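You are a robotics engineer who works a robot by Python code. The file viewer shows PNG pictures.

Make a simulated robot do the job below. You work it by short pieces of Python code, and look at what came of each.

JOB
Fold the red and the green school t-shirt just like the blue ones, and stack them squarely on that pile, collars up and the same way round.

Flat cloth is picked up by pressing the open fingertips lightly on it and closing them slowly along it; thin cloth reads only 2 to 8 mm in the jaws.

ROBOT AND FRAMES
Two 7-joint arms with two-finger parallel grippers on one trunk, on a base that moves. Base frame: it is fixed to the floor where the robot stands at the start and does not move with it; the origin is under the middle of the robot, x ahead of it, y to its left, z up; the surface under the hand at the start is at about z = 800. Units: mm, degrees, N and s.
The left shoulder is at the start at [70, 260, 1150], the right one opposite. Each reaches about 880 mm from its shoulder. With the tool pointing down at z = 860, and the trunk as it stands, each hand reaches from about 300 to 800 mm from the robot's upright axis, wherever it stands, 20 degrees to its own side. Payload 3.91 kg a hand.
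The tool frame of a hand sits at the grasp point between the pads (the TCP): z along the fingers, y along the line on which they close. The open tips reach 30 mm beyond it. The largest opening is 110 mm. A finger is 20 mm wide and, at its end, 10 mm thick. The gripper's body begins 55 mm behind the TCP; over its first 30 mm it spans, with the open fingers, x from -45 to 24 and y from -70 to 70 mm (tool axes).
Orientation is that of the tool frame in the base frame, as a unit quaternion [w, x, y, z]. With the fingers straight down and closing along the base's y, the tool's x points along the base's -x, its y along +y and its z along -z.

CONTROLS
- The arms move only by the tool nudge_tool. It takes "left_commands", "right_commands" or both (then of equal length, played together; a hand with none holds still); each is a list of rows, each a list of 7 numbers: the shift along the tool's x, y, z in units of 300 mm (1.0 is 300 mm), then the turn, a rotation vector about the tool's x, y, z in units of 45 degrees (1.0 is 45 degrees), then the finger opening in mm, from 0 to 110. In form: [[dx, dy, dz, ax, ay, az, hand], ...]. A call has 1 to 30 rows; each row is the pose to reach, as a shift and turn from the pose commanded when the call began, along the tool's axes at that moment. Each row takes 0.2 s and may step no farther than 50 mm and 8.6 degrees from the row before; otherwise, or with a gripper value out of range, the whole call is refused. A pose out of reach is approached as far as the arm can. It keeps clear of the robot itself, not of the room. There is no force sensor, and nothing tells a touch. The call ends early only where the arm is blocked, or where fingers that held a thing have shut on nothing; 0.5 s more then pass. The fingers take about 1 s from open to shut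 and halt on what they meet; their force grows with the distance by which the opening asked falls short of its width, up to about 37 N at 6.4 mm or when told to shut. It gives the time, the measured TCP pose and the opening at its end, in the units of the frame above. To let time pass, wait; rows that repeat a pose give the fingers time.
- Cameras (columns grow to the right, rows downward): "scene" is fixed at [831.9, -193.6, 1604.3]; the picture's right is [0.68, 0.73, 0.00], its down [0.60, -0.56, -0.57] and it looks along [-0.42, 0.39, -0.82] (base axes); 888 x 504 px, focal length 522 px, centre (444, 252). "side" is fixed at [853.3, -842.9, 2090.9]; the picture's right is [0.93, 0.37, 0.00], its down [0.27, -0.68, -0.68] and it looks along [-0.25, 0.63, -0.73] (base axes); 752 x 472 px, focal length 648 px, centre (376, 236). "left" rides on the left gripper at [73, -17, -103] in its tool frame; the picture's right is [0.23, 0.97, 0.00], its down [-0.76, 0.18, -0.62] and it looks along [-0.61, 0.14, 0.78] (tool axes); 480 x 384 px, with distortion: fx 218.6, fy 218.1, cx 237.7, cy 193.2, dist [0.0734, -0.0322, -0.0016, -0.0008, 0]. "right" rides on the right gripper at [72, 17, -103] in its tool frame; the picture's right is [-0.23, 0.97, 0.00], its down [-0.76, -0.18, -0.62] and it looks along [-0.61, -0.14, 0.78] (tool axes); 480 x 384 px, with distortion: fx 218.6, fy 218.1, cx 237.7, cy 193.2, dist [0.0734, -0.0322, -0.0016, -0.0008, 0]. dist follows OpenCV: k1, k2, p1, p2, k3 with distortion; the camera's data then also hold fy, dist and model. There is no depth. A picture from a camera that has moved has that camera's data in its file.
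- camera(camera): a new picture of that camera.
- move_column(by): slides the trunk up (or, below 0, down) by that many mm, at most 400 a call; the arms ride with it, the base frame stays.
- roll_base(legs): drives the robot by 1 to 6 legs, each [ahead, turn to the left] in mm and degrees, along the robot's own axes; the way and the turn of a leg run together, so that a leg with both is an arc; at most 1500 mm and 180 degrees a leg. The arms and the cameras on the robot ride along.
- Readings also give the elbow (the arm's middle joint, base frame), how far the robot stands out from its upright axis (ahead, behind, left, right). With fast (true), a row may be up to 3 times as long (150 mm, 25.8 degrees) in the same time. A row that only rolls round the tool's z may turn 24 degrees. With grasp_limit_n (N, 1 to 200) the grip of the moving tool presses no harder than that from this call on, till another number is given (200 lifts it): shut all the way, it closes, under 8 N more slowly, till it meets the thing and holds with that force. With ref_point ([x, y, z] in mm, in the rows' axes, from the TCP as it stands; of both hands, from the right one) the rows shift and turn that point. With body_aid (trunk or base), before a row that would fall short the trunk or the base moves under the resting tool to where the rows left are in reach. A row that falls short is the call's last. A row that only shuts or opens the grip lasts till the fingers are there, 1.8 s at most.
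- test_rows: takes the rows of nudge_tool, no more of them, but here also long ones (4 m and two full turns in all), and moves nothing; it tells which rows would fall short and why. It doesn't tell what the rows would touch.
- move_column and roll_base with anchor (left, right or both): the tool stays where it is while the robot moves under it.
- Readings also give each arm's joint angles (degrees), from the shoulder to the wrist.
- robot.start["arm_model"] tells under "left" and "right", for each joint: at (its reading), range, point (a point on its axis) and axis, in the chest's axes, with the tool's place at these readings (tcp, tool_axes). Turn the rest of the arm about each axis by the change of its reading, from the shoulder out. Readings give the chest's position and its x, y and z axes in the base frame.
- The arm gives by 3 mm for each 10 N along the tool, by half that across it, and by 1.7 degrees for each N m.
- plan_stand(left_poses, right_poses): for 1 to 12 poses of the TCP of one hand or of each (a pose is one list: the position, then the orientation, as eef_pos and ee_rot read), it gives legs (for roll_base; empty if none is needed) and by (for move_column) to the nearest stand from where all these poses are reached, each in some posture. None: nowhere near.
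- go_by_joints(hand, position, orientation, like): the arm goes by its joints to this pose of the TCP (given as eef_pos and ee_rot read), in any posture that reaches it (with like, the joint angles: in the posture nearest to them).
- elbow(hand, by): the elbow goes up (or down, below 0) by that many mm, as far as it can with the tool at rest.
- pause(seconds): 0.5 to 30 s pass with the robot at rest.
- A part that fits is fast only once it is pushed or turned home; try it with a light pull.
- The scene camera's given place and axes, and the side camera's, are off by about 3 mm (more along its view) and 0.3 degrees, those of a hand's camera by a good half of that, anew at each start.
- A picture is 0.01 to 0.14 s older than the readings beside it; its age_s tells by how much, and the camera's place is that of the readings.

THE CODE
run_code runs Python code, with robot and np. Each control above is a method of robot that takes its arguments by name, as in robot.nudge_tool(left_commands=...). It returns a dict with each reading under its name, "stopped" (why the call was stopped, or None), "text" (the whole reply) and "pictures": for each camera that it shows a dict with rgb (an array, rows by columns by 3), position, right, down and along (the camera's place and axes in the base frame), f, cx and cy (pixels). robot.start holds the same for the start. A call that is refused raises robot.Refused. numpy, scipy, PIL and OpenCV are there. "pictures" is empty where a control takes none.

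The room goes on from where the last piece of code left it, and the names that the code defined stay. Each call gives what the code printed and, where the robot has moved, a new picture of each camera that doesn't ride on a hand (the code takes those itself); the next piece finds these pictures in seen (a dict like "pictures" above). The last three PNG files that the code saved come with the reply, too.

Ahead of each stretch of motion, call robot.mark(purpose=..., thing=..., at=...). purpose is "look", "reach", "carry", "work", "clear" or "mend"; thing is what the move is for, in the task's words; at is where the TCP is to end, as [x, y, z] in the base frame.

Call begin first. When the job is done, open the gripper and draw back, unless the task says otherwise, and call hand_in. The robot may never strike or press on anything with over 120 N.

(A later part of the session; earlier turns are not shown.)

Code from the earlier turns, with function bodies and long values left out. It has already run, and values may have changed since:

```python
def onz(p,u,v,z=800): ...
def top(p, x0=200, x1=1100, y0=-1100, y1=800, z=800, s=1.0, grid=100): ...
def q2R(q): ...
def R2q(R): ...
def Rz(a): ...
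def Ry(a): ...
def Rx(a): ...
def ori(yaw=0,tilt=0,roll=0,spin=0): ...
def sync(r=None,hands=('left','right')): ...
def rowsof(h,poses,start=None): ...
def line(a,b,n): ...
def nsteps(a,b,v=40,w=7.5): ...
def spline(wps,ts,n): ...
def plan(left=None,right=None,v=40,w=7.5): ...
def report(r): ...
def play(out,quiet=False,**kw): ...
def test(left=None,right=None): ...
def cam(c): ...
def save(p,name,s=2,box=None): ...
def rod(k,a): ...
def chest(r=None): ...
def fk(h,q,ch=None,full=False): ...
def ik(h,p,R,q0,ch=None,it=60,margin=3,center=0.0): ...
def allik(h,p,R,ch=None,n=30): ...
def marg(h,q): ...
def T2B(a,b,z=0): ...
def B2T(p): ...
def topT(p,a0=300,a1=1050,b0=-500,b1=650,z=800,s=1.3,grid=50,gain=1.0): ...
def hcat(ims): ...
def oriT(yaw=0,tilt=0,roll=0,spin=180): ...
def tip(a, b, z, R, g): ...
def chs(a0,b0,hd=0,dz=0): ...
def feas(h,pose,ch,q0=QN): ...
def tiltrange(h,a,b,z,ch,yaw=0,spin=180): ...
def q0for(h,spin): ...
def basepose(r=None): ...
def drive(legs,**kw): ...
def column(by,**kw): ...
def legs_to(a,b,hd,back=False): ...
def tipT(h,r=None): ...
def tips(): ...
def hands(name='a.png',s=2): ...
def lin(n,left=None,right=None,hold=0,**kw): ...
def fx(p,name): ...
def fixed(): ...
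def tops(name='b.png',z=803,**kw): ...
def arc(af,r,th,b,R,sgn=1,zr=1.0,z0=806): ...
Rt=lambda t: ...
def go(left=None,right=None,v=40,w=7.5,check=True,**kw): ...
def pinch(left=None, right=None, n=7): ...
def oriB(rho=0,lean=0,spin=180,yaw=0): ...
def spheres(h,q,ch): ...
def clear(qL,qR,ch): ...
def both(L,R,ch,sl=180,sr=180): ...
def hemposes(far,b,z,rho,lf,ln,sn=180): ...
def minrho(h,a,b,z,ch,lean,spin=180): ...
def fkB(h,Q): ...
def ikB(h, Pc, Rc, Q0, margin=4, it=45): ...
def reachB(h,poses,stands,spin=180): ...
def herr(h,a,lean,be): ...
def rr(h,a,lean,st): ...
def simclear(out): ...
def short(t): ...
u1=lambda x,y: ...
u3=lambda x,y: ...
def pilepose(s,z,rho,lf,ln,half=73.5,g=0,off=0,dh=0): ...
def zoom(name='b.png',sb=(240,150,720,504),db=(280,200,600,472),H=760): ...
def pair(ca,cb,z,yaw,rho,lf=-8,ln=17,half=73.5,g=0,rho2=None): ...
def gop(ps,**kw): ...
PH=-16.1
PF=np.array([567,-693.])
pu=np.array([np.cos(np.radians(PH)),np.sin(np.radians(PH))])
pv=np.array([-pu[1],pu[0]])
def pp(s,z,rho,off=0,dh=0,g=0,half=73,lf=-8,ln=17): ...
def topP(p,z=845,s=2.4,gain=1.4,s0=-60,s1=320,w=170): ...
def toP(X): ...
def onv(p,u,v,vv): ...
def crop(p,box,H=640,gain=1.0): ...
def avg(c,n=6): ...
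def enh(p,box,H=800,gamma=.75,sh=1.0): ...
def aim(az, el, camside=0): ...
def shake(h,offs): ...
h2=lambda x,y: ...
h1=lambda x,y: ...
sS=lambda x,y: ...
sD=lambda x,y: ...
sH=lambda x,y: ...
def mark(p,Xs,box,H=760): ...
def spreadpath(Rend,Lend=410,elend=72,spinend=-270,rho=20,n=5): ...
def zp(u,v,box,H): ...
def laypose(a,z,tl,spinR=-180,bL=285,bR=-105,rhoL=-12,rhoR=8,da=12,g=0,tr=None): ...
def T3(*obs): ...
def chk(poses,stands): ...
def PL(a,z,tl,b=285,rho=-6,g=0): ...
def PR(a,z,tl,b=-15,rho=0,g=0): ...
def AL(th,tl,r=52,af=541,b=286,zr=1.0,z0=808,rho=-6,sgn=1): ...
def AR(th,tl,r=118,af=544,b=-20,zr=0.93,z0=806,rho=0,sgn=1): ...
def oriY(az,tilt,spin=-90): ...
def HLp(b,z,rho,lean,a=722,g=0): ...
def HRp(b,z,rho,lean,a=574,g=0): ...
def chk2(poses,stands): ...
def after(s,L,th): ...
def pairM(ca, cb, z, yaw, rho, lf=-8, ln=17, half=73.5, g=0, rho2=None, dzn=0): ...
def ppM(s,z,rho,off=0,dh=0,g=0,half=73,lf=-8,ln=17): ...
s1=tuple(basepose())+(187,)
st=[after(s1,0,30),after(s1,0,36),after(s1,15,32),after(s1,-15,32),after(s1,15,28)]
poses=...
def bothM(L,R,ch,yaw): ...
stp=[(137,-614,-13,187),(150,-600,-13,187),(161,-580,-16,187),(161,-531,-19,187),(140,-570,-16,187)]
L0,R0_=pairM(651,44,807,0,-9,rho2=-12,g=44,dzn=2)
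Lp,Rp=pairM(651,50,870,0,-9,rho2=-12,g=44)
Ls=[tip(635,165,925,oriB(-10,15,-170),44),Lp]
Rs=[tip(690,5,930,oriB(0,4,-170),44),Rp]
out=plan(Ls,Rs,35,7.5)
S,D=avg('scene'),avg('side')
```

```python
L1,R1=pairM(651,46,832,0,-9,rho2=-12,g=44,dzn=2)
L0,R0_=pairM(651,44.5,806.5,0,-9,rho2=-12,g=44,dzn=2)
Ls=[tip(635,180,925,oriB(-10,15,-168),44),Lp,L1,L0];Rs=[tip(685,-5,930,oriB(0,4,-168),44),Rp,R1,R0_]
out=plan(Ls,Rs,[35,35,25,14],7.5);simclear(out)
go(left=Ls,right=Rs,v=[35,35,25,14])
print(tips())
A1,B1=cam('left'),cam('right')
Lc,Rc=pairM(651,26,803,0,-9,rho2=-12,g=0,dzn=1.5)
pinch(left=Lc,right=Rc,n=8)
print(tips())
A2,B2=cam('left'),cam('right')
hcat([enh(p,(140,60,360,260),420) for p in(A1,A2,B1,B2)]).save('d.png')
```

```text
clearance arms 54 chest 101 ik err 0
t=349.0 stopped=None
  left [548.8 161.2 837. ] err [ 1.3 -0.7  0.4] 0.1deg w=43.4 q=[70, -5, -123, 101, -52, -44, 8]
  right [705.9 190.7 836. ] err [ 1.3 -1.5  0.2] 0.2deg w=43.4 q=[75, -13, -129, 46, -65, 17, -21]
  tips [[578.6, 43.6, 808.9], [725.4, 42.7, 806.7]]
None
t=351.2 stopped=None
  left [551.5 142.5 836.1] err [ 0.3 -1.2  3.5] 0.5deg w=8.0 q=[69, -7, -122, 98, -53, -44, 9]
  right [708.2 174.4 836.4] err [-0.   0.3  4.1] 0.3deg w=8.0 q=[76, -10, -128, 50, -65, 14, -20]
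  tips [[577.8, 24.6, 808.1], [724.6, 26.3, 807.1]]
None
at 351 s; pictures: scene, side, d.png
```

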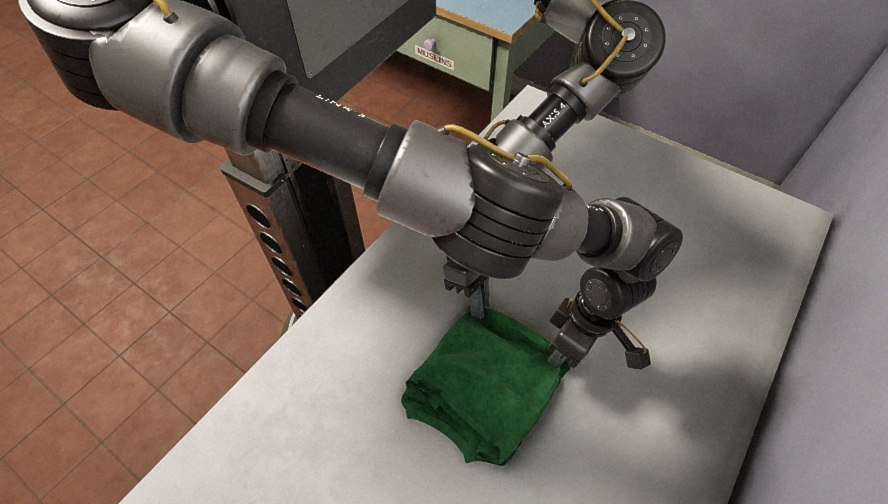

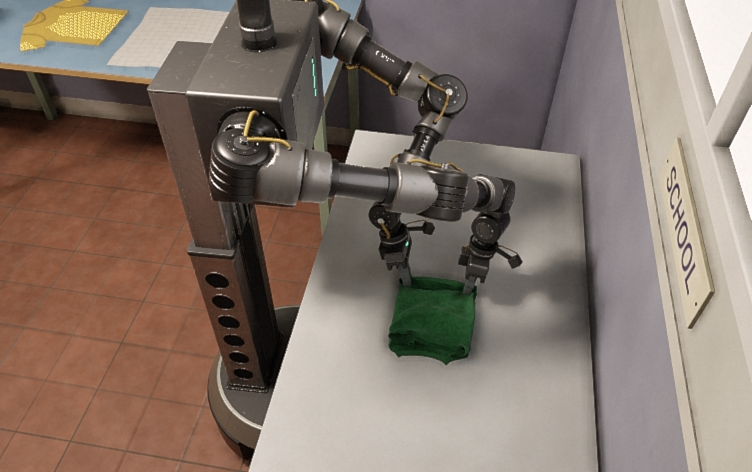

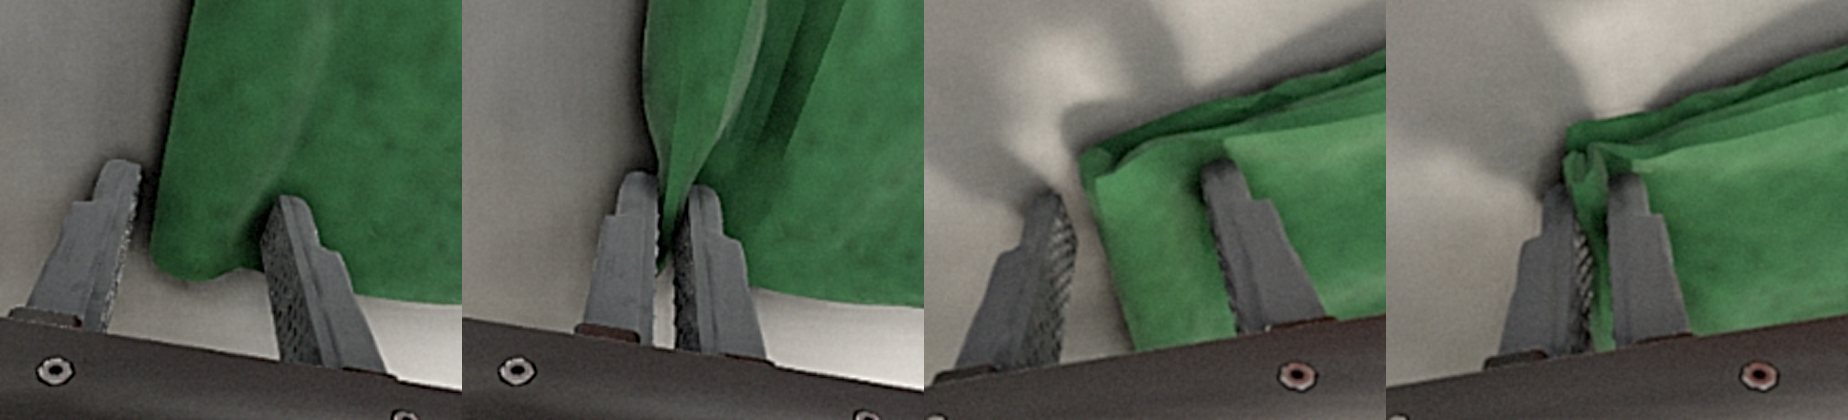

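```python
SP=(158,-540,-18,187)
def carry_equiv(pose,sfrom,sto):
    c0,C0=chs(*sfrom);c1,C1=chs(*sto);M=C1@C0.T
    return (c1+M@(pose[0]-c0),M@pose[1],pose[2])
s1=tuple(basepose())+(187,)
Lf,Rf=[carry_equiv(x,SP,s1) for x in ppM(200,1125,-6)]
print(B2T(Lf[0]+30*Lf[1][:,2]),B2T(Rf[0]+30*Rf[1][:,2]))
W=[pairM(651,8,880,0,-9,rho2=-12,dzn=1),pairM(651,-25,980,0,-7,rho2=-10),pairM(653,-25,1075,-8,-4),pairM(690,-5,1115,-35,-1),pairM(760,15,1125,-63,3),(Lf,Rf)]
out=plan([w[0] for w in W],[w[1] for w in W],28,6.5);print(simclear(out).T)
idx=np.linspace(0,len(out['left'])-1,min(30,len(out['left']))).round().astype(int)
print(robot.test_rows(**{h+'_commands':rowsof(h,[out[h][i] for i in idx]) for h in out})['text'])
```

```text
[ 834.65592593  162.12502879 1125.        ] [ 847.88828264   16.72590659 1125.        ]
  clearance arms 58 chest 92 ik err 0
[[ 63  63  62  62  62  62  62  61  61  61  60  59  59  61  61  60  58  58
   61  66  67  66  63  60]
 [103 106 109 110 109 107 105 102  97  92  92  95 100 107 113 120 125 130
  135 139 142 145 144 139]
 [  0   0   0   0   0   0   0   0   0   0   0   0   0   0   0   0   0   0
    0   0   0   0   0   0]]
every row is in reach
at 351 s; pictures: scene, side
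```

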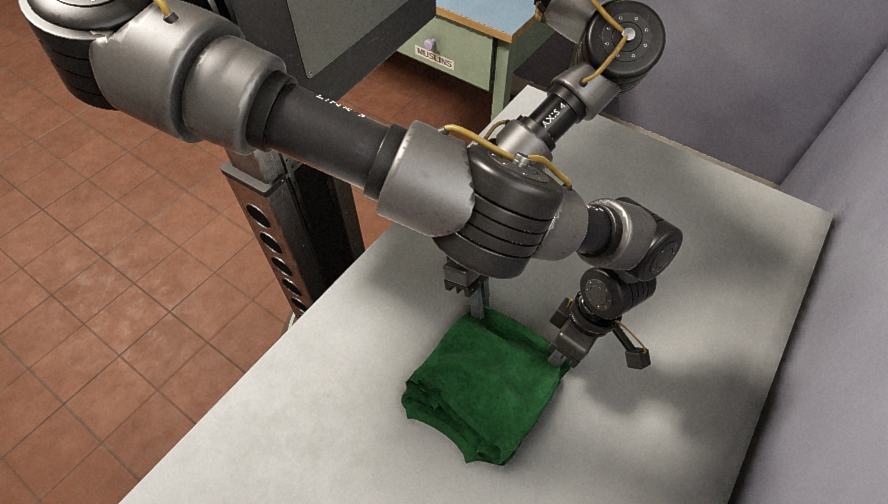

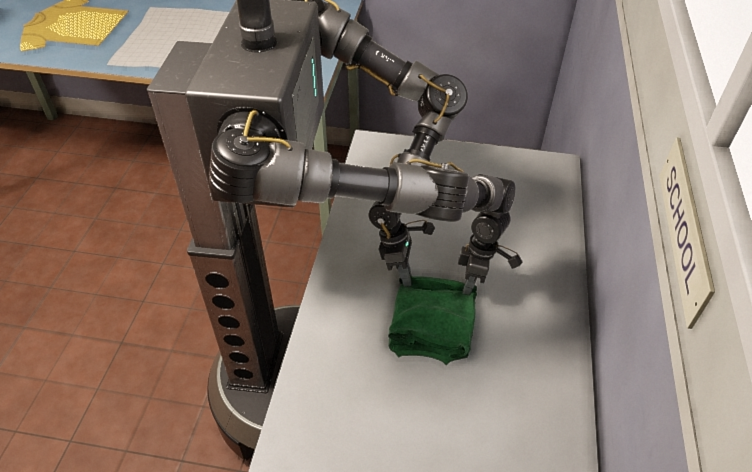

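```python
Lf,Rf=[carry_equiv(x,SP,s1) for x in ppM(70,1125,-2)]
print(B2T(Lf[0]+30*Lf[1][:,2]),B2T(Rf[0]+30*Rf[1][:,2]))
W=[pairM(651,8,880,0,-9,rho2=-12,dzn=1),pairM(651,-25,980,0,-7,rho2=-10),pairM(653,-25,1075,-8,-4),pairM(675,5,1115,-35,-2),pairM(700,45,1125,-62,0),(Lf,Rf)]
out=plan([w[0] for w in W],[w[1] for w in W],28,6.5);simclear(out)
robot.mark(purpose='carry',thing='folded green t-shirt to the pile',at=list(ppM(25,876,-42)[1][0]))
gop(W,v=28,w=6.5)
prr=avg('right');S=avg('scene');D=avg('side');pl=avg('left')
hcat([enh(pl,(0,0,480,300),560),enh(prr,(0,0,480,300),560)]).save('a.png')
hcat([enh(S,(480,100,780,400),760),enh(D,(380,100,560,300),760)]).save('b.png')
```

```text
[ 705.19095411  150.34279336 1125.        ] [ 718.42331082    4.94367116 1125.        ]
  clearance arms 59 chest 91 ik err 0
t=356.9 stopped=None
  left [ 658.6  294.5 1153.6] err [ 0.5 -0.4 -0.1] 0.2deg w=6.6 q=[108, 21, -104, 108, -60, 12, -88]
  right [ 704.9  141.1 1153.6] err [ 1.4 -1.5 -1.1] 0.2deg w=7.7 q=[109, 19, -103, 105, -70, 14, 86]
at 360 s; pictures: scene, side, a.png, b.png
```

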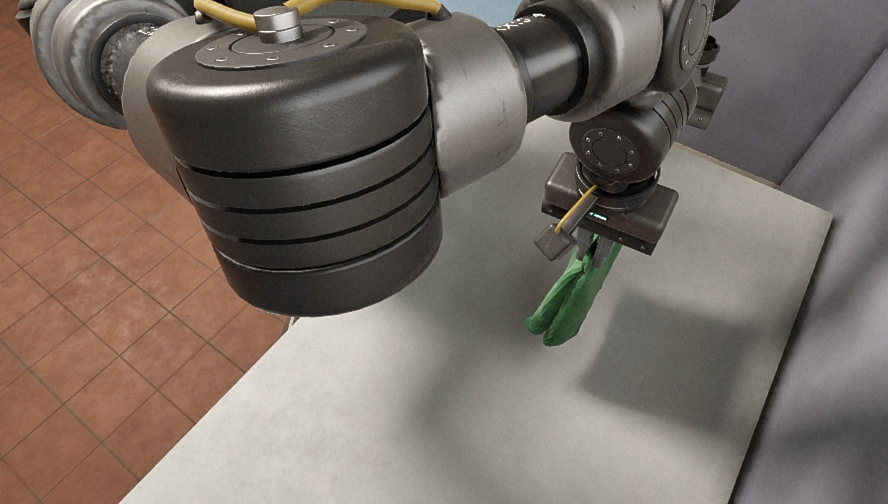

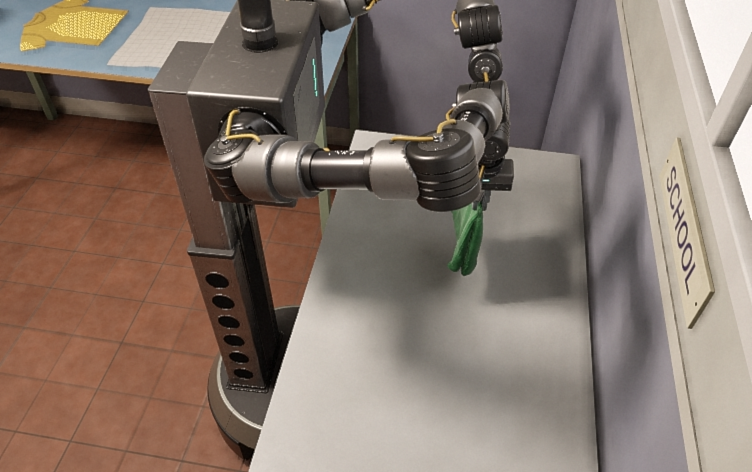

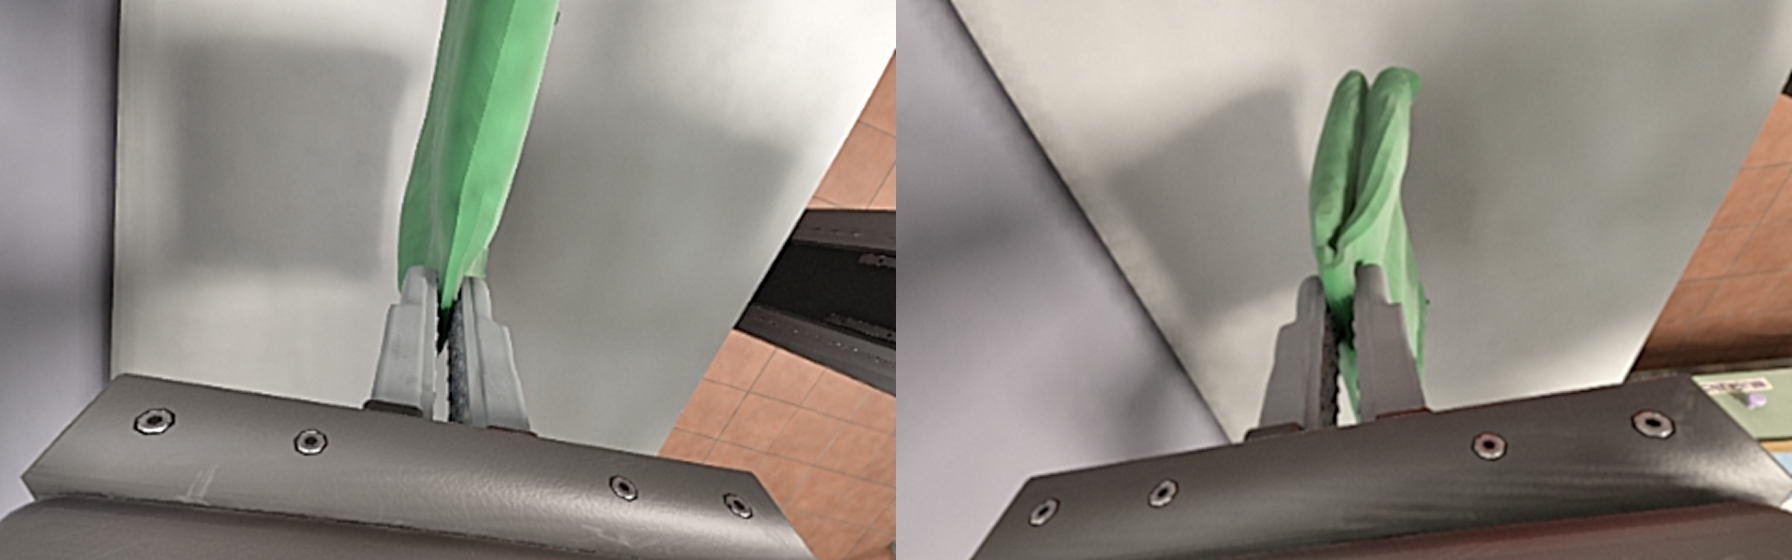

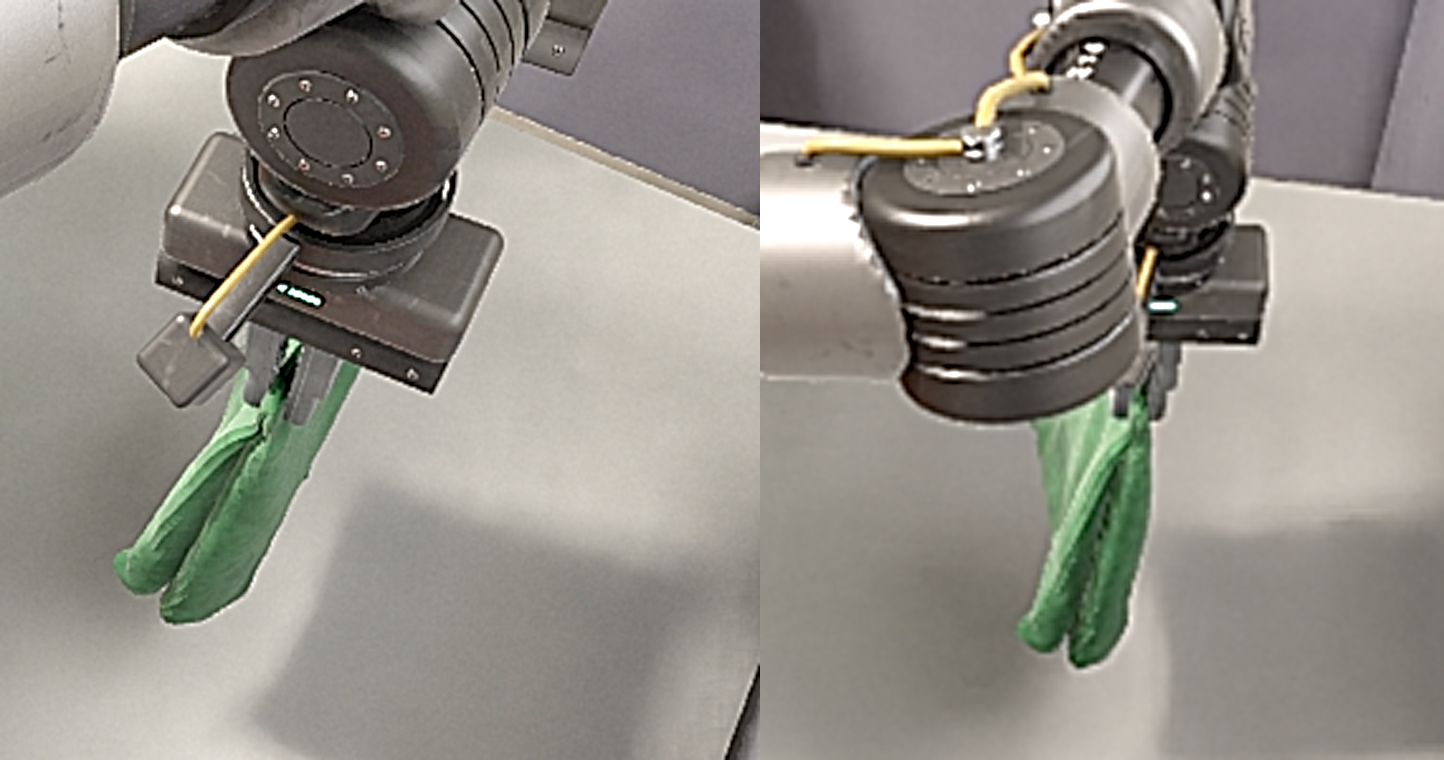

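```python
b1=(480,100,780,400);b2=(380,100,560,300);b3=(0,0,480,300)
l,r_=np.array(tipT('left')),np.array(tipT('right'));mid=(l+r_)/2;ev=(l-r_)/np.linalg.norm(l-r_);eu=np.array([ev[1],-ev[0],0])
for nm,o in[('hem corner',((S,b1,760,130,580),(D,b2,760,1036-760,640),(prr,b3,560,1405-896,76))),('shoulder corner',((S,b1,760,178,618),(D,b2,760,1080-760,662),(prr,b3,560,1354-896,74)))]:
    X,res=T3(*o);d=X-mid;print(nm,X,'fwd',round(d@eu),'left',round(d@ev),'down',round(-d[2]),res)
legs=legs_to(*SP[:3],back=True);print(np.round(legs,1))
```

```text
hem corner [679.1 -13.7 934.9] fwd -42 left -88 down 190 [array([-0.9, -1.3]), array([-0.7,  0. ]), array([-2.9, -0.1])]
shoulder corner [709.7 -14.1 921. ] fwd -11 left -91 down 203 [array([-2.6, -0.3]), array([ 0.3, -0. ]), array([-1.9,  1.8])]
[[   0.    82.2]
 [-607.1    0. ]
 [   0.  -103.5]]
at 360 s; pictures: none, as the robot has not moved
```

```python
robot.mark(purpose='carry',thing='folded green t-shirt to the pile',at=list(ppM(25,876,-42)[1][0]))
r=drive(legs);print(r['stopped'])
for h in('left','right'): print(h,np.round(toP(T2B(*tipT(h))),1))
prr=avg('right');pl=avg('left')
hcat([enh(pl,(0,0,480,384),720),enh(prr,(0,0,480,384),720)]).save('a.png')
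hcat([topP(pl,850,gain=1.1),topP(prr,850,gain=1.1)]).save('b.png')
```

```text
t=370.9 stopped=None
  left [ 782.6 -435.6 1153.9] err [0. 0. 0.] 0.0deg w=6.6 q=[108, 21, -104, 108, -61, 12, -88]
  right [ 787.9 -596.1 1153.8] err [0. 0. 0.] 0.0deg w=7.3 q=[109, 19, -103, 105, -70, 14, 86]
  base [ 176.8 -541.9  -12. ] [282.8, -496.4, 1338.4]
None
left [  80.7  130.  1125.2]
right [  97.7  -16.7 1124.1]
at 371 s; pictures: scene, side, a.png, b.png
```

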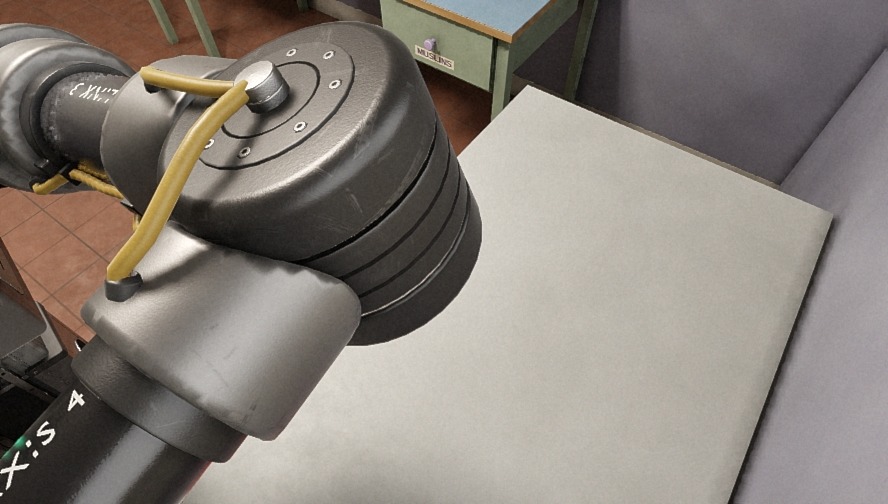

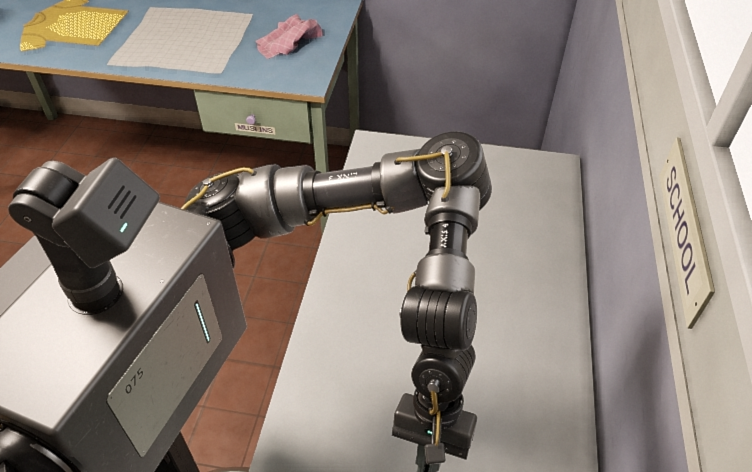

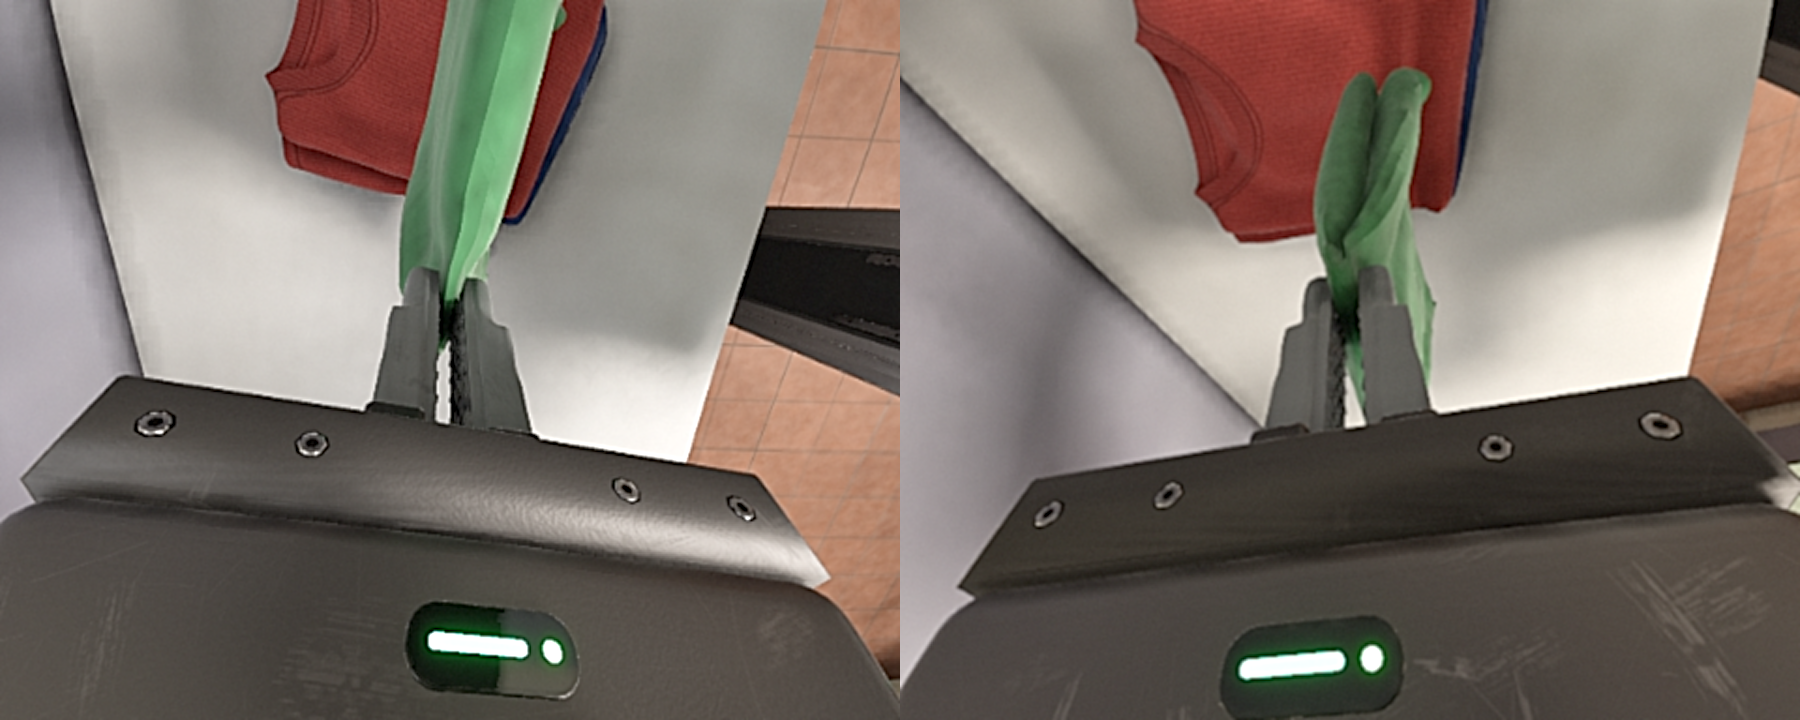

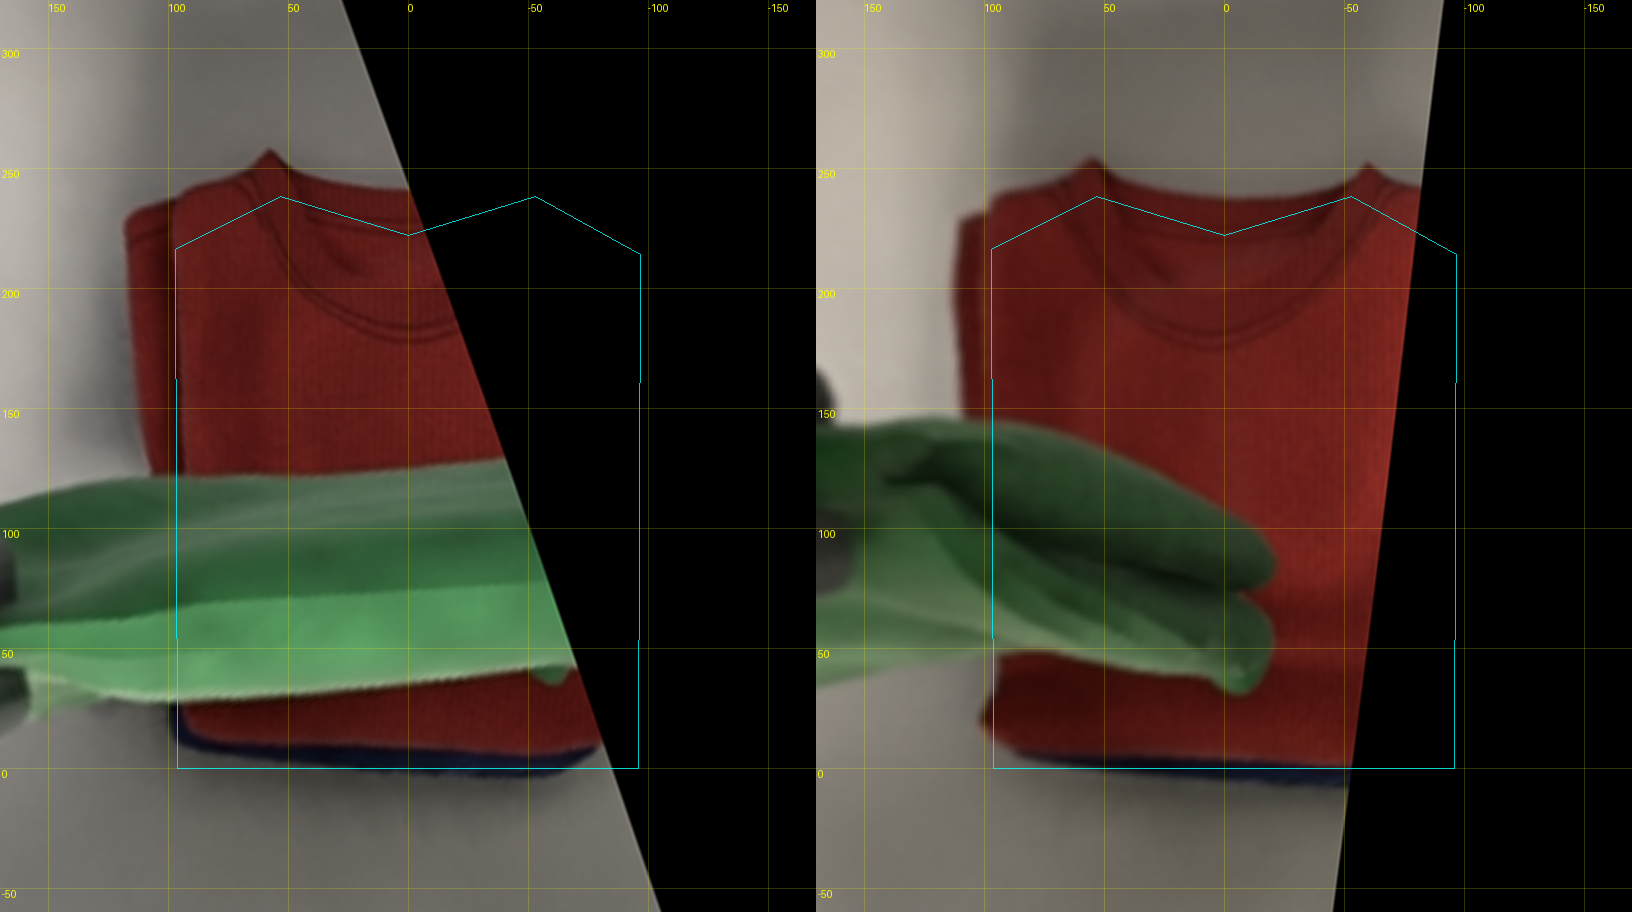

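```python
bF=(0,0,480,384)
X,res=T3((pl,bF,720,266,76),(prr,bF,720,1196-900,190));print('collar L',toP(T2B(*X)),res)
X,res=T3((pl,bF,720,289,166),(prr,bF,720,1240-900,242));print('hem L',toP(T2B(*X)),res)
s1=tuple(basepose())+(187,)
stp=[s1,after(s1,0,-6),after(s1,-20,-6),after(s1,-25,-8)]
for s,z,rho in[(200,1115,-10),(285,1100,-14),(285,1065,-15),(185,1022,-20),(85,932,-33),(25,876,-42),(-5,880,-42),(25,876,-35),(-5,880,-35)]:
    L,R=ppM(s,z,rho);print(s,z,rho,[bothM(L,R,chs(*x),-90) for x in stp])
hcat([enh(pl,(120,0,340,140),560),enh(prr,(110,0,330,140),560)]).save('a.png')
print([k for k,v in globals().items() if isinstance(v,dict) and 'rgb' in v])
```

```text
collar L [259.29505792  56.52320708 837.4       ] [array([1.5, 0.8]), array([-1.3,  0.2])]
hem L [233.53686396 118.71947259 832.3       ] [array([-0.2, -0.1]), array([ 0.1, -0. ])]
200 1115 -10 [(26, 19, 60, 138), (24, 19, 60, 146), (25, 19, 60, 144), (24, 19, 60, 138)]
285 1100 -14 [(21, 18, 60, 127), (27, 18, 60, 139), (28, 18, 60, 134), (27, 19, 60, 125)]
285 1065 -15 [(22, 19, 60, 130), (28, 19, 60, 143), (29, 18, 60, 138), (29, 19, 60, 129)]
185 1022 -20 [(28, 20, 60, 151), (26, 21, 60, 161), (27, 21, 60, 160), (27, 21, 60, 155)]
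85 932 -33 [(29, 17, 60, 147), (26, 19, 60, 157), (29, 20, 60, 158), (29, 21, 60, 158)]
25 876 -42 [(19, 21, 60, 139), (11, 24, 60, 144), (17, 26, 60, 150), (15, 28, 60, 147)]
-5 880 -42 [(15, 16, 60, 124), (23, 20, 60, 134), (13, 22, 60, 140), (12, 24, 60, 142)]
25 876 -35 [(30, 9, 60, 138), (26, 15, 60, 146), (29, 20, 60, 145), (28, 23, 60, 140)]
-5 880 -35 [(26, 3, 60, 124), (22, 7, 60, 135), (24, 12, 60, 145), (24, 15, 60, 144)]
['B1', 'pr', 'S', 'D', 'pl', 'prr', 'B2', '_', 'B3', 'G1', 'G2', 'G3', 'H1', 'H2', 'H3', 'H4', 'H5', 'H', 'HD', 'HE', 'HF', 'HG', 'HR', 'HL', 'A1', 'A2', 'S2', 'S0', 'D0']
at 371 s; pictures: a.png
```

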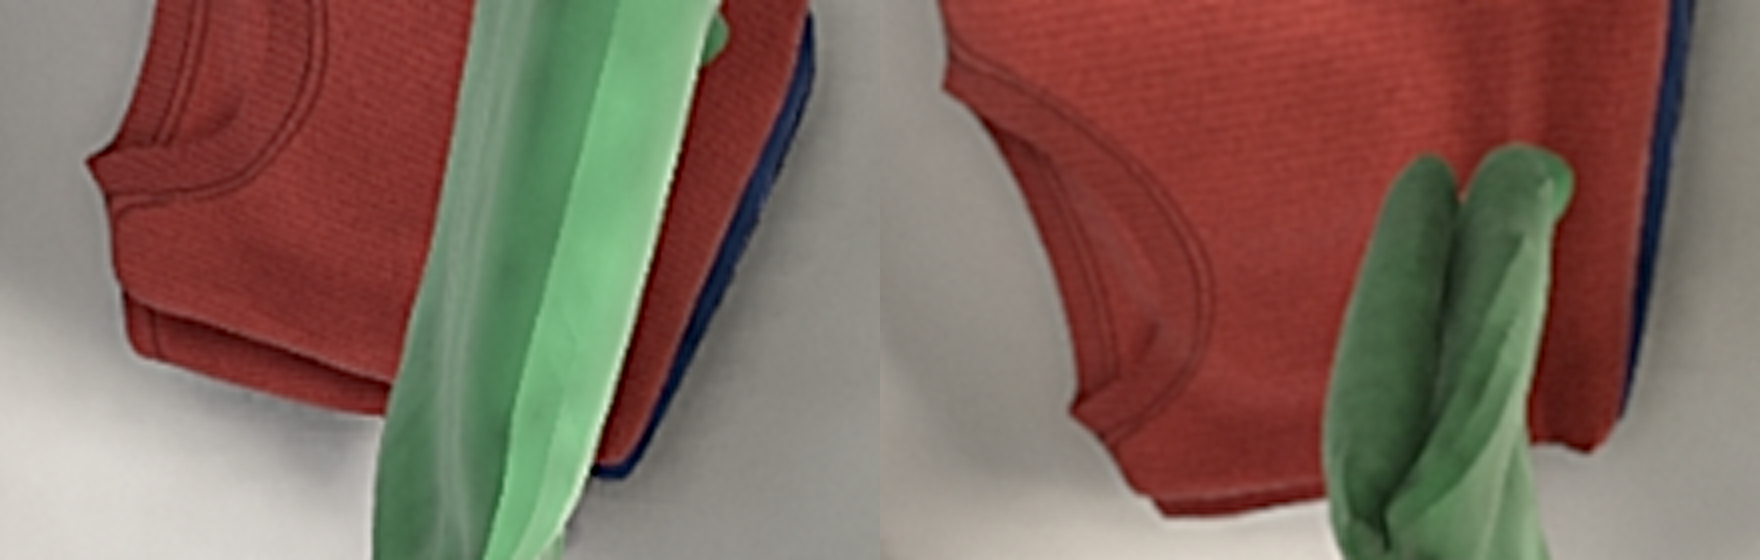

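```python
bl=(120,0,340,140);br=(110,0,330,140)
X,res=T3((pl,bl,560,612,462),(prr,br,560,1592-880,452));print('red near-left',toP(T2B(*X)),res)
X,res=T3((pl,bl,560,86,161),(prr,br,560,1069-880,411));print('collar L',toP(T2B(*X)),res)
X,res=T3((pl,bl,560,122,282),(prr,br,560,1140-880,492));print('shoulder L',toP(T2B(*X)),res)
def PZ(p,box,H,u,v,z):
    a,b=zp(u,v,box,H);return np.round(toP(onz(p,a-.5,b-.5,z)),1)
for z in(810,820,830):
    print(z,'left cam blue edge',[PZ(pl,bl,560,u,v,z) for u,v in[(632,472),(700,330),(760,200),(812,80)]])
    print(z,'right cam blue edge',[PZ(prr,br,560,u-880,v,z) for u,v in[(1630,410),(1655,290),(1678,140),(1697,5)]])
for z in(840,850,860):
    print(z,'left cam red edge',[PZ(pl,bl,560,u,v,z) for u,v in[(625,455),(690,315),(750,175),(800,50)]])
    print(z,'right cam red edge',[PZ(prr,br,560,u-880,v,z) for u,v in[(1620,410),(1638,290),(1653,140),(1668,5)]])
print('collar R',[PZ(prr,br,560,943-880,88,z) for z in(835,845)])
```

```text
red near-left [ 21.46892304  91.8563299  866.7       ] [array([0.3, 0.1]), array([-0.3,  0. ])]
collar L [258.70374248  56.76886142 842.5       ] [array([1.1, 0.6]), array([-1. ,  0.2])]
shoulder L [235.74706449  93.75319507 852.6       ] [array([0.7, 0.4]), array([-0.6,  0.1])]
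810 left cam blue edge [array([6.00e-01, 9.18e+01, 8.10e+02]), array([ -5.5,  24.5, 810. ]), array([ -9.5, -30.1, 810. ]), array([-11.5, -75.5, 810. ])]
810 right cam blue edge [array([ -6.3, 102.5, 810. ]), array([-12.9,  49.3, 810. ]), array([-16.3,  -4.8, 810. ]), array([-18.3, -45. , 810. ])]
820 left cam blue edge [array([  2.6,  92. , 820. ]), array([ -3.3,  26.1, 820. ]), array([ -7.2, -27.3, 820. ]), array([ -9.2, -71.7, 820. ])]
820 right cam blue edge [array([ -4.2,  97.7, 820. ]), array([-10.6,  45.7, 820. ]), array([-13.9,  -7.2, 820. ]), array([-15.9, -46.5, 820. ])]
830 left cam blue edge [array([  4.6,  92.2, 830. ]), array([ -1.2,  27.7, 830. ]), array([ -5. , -24.5, 830. ]), array([ -6.9, -67.9, 830. ])]
830 right cam blue edge [array([ -2.1,  92.8, 830. ]), array([ -8.4,  42.1, 830. ]), array([-11.6,  -9.6, 830. ]), array([-13.6, -47.9, 830. ])]
840 left cam red edge [array([ 12.6,  86.6, 840. ]), array([  7.6,  25.5, 840. ]), array([  5.1, -28.1, 840. ]), array([  4.3, -71.1, 840. ])]
840 right cam red edge [array([  4.6,  87.4, 840. ]), array([  0.9,  37.5, 840. ]), array([ -0. , -13.2, 840. ]), array([ -1.4, -50.7, 840. ])]
850 left cam red edge [array([ 14.5,  86.9, 850. ]), array([  9.6,  27.3, 850. ]), array([  7.1, -25.1, 850. ]), array([  6.4, -67.1, 850. ])]
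850 right cam red edge [array([  6.6,  82.5, 850. ]), array([  3. ,  33.9, 850. ]), array([  2.1, -15.6, 850. ]), array([ 8.00e-01, -5.21e+01,  8.50e+02])]
860 left cam red edge [array([ 16.4,  87.3, 860. ]), array([ 11.6,  29. , 860. ]), array([  9.2, -22.1, 860. ]), array([  8.5, -63.1, 860. ])]
860 right cam red edge [array([  8.6,  77.7, 860. ]), array([  5.1,  30.3, 860. ]), array([  4.2, -17.9, 860. ]), array([  2.9, -53.5, 860. ])]
collar R [array([258. , -58.3, 835. ]), array([253.8, -59.5, 845. ])]
at 371 s; pictures: none, as the robot has not moved
```

```python
kw=dict(off=1,dh=-0.7,half=73.3)
W=[ppM(190,1120,-8,off=14,dh=1,half=73.3),ppM(272,1098,-14,**kw)]
out=plan([w[0] for w in W],[w[1] for w in W],25,6.5);simclear(out)
gop(W,v=[28,20],w=6.5)
for h in('left','right'): print(h,np.round(toP(T2B(*tipT(h))),1))
prr=avg('right');pl=avg('left')
hcat([enh(pl,(0,0,480,300),560),enh(prr,(0,0,480,300),560)]).save('a.png')
hcat([topP(pl,855,gain=1.1),topP(prr,855,gain=1.1)]).save('b.png')
```

```text
clearance arms 61 chest 131 ik err 0
t=374.1 stopped=None
  left [ 965.2 -507.7 1125.9] err [ 0.4 -1.5  0.1] 0.1deg w=6.6 q=[103, 0, -114, 58, -52, 21, -119]
  right [ 949.9 -665.6 1127. ] err [ 0.4 -0.6  0.2] 0.2deg w=7.3 q=[105, 18, -112, 76, -63, 9, 64]
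left [ 273.4   72.8 1098.1]
right [ 271.5  -72.9 1098.2]
at 375 s; pictures: scene, side, a.png, b.png
```

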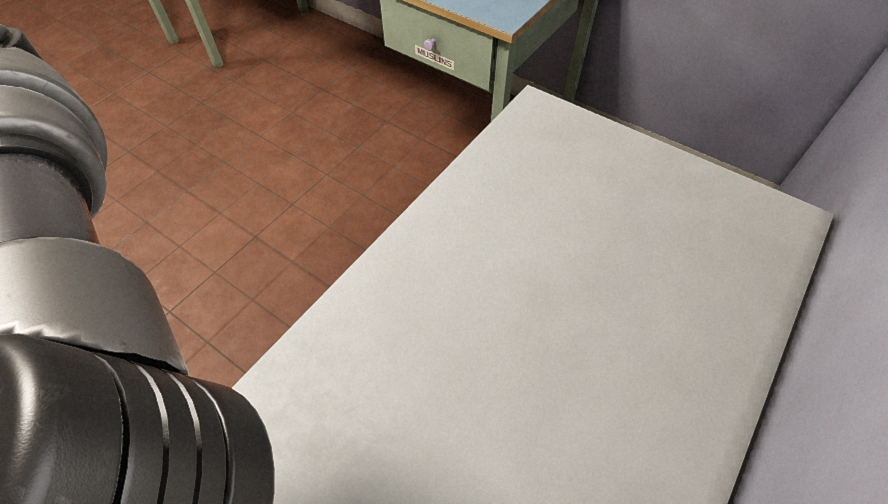

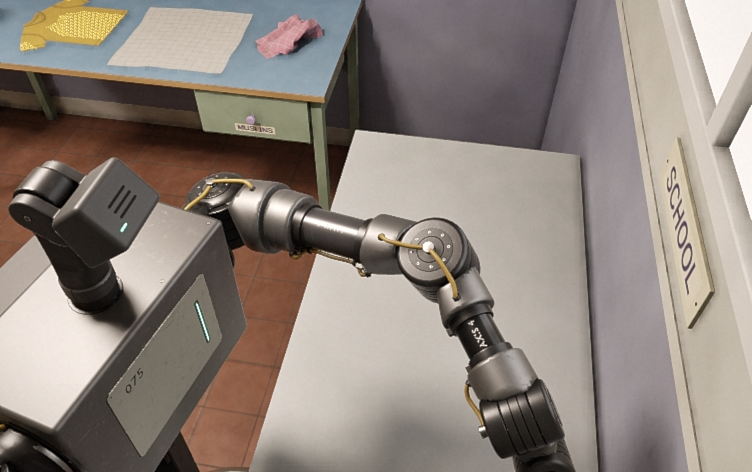

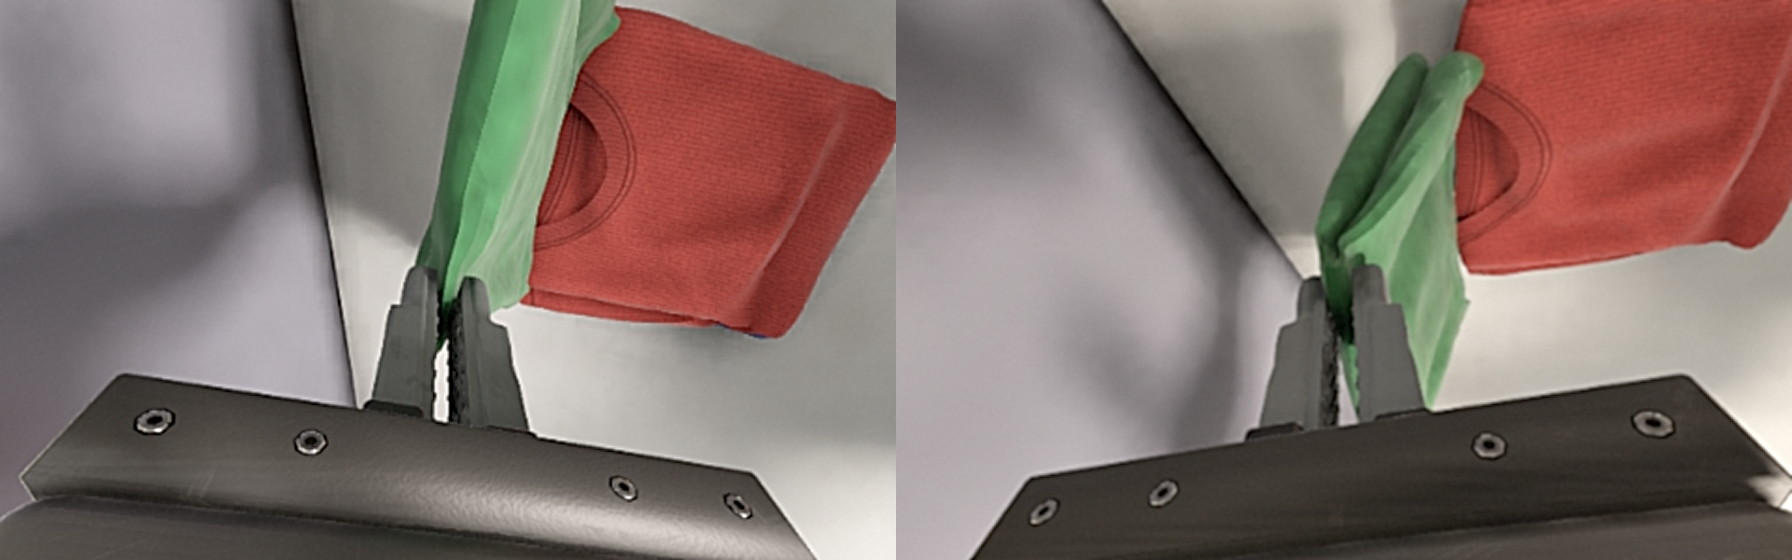

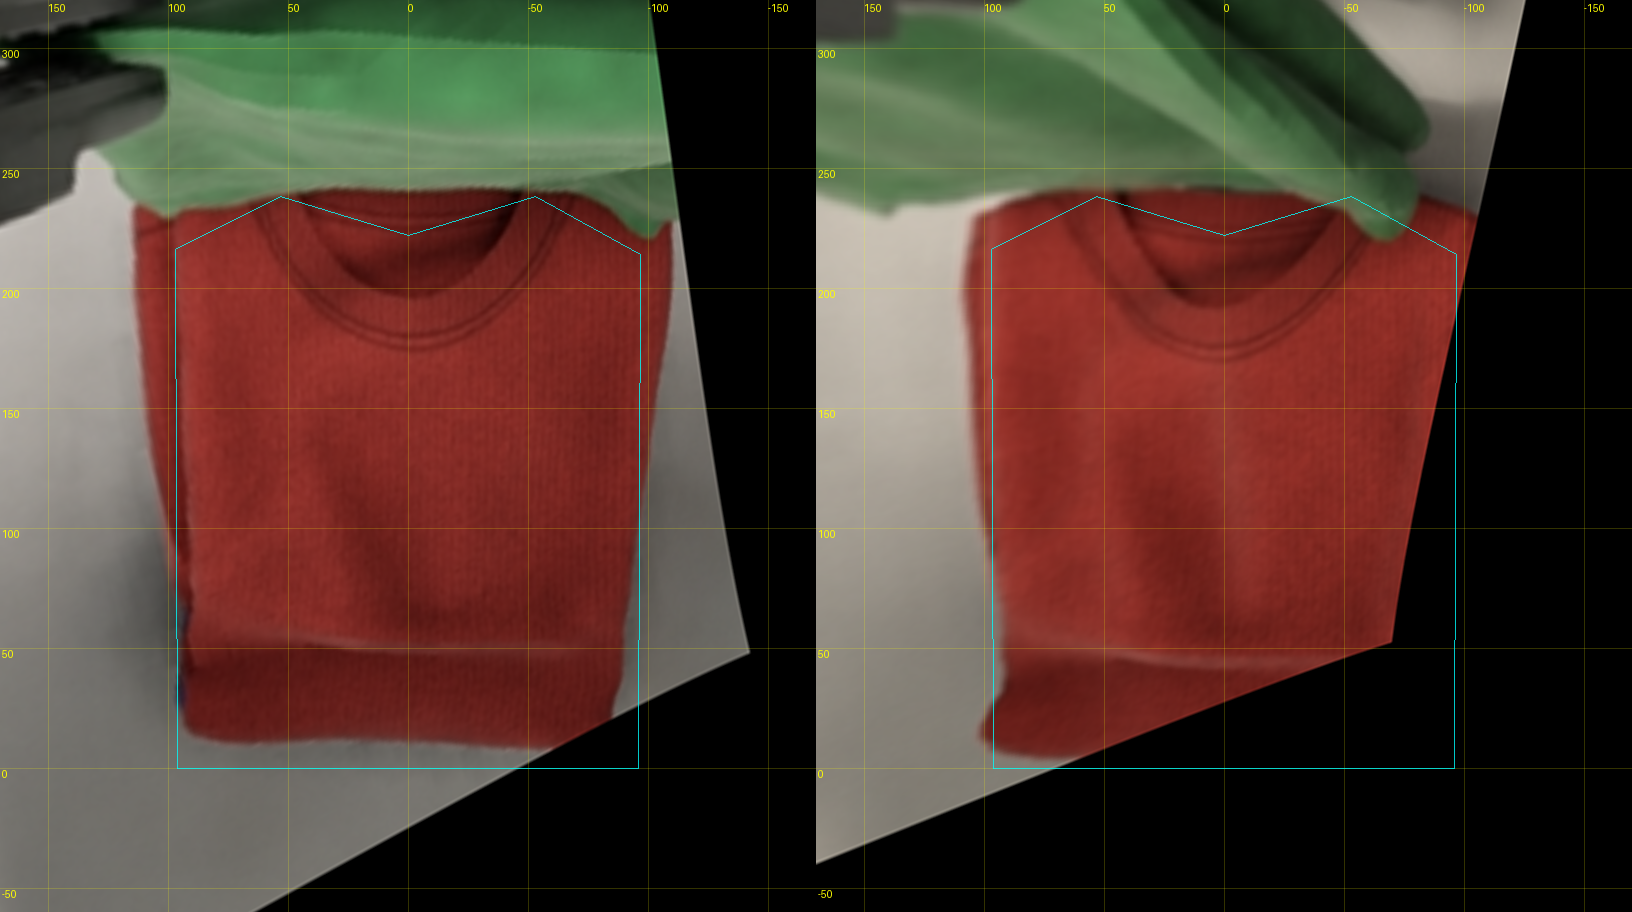

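```python
W=[ppM(272,1062,-15,**kw),ppM(230,1040,-17,**kw),ppM(178,1014,-20,**kw),ppM(124,973,-26,**kw)]
out=plan([w[0] for w in W],[w[1] for w in W],22,6.5);simclear(out)
gop(W,v=22,w=6.5)
prr=avg('right');pl=avg('left')
hcat([enh(pl,(40,0,420,240),600),enh(prr,(40,0,420,240),600)]).save('a.png')
hcat([topP(pl,875,gain=1.1),topP(prr,875,gain=1.1)]).save('b.png')
```

```text
clearance arms 61 chest 133 ik err 0
t=377.9 stopped=None
  left [ 812.3 -495.   999.3] err [ 0.6 -1.5  0.5] 0.3deg w=6.6 q=[93, 11, -116, 105, -44, -28, -102]
  right [ 796.5 -653.   999.8] err [ 0.3 -0.7  0.1] 0.4deg w=7.3 q=[94, 24, -118, 118, -58, -34, 91]
at 378 s; pictures: scene, side, a.png, b.png
```

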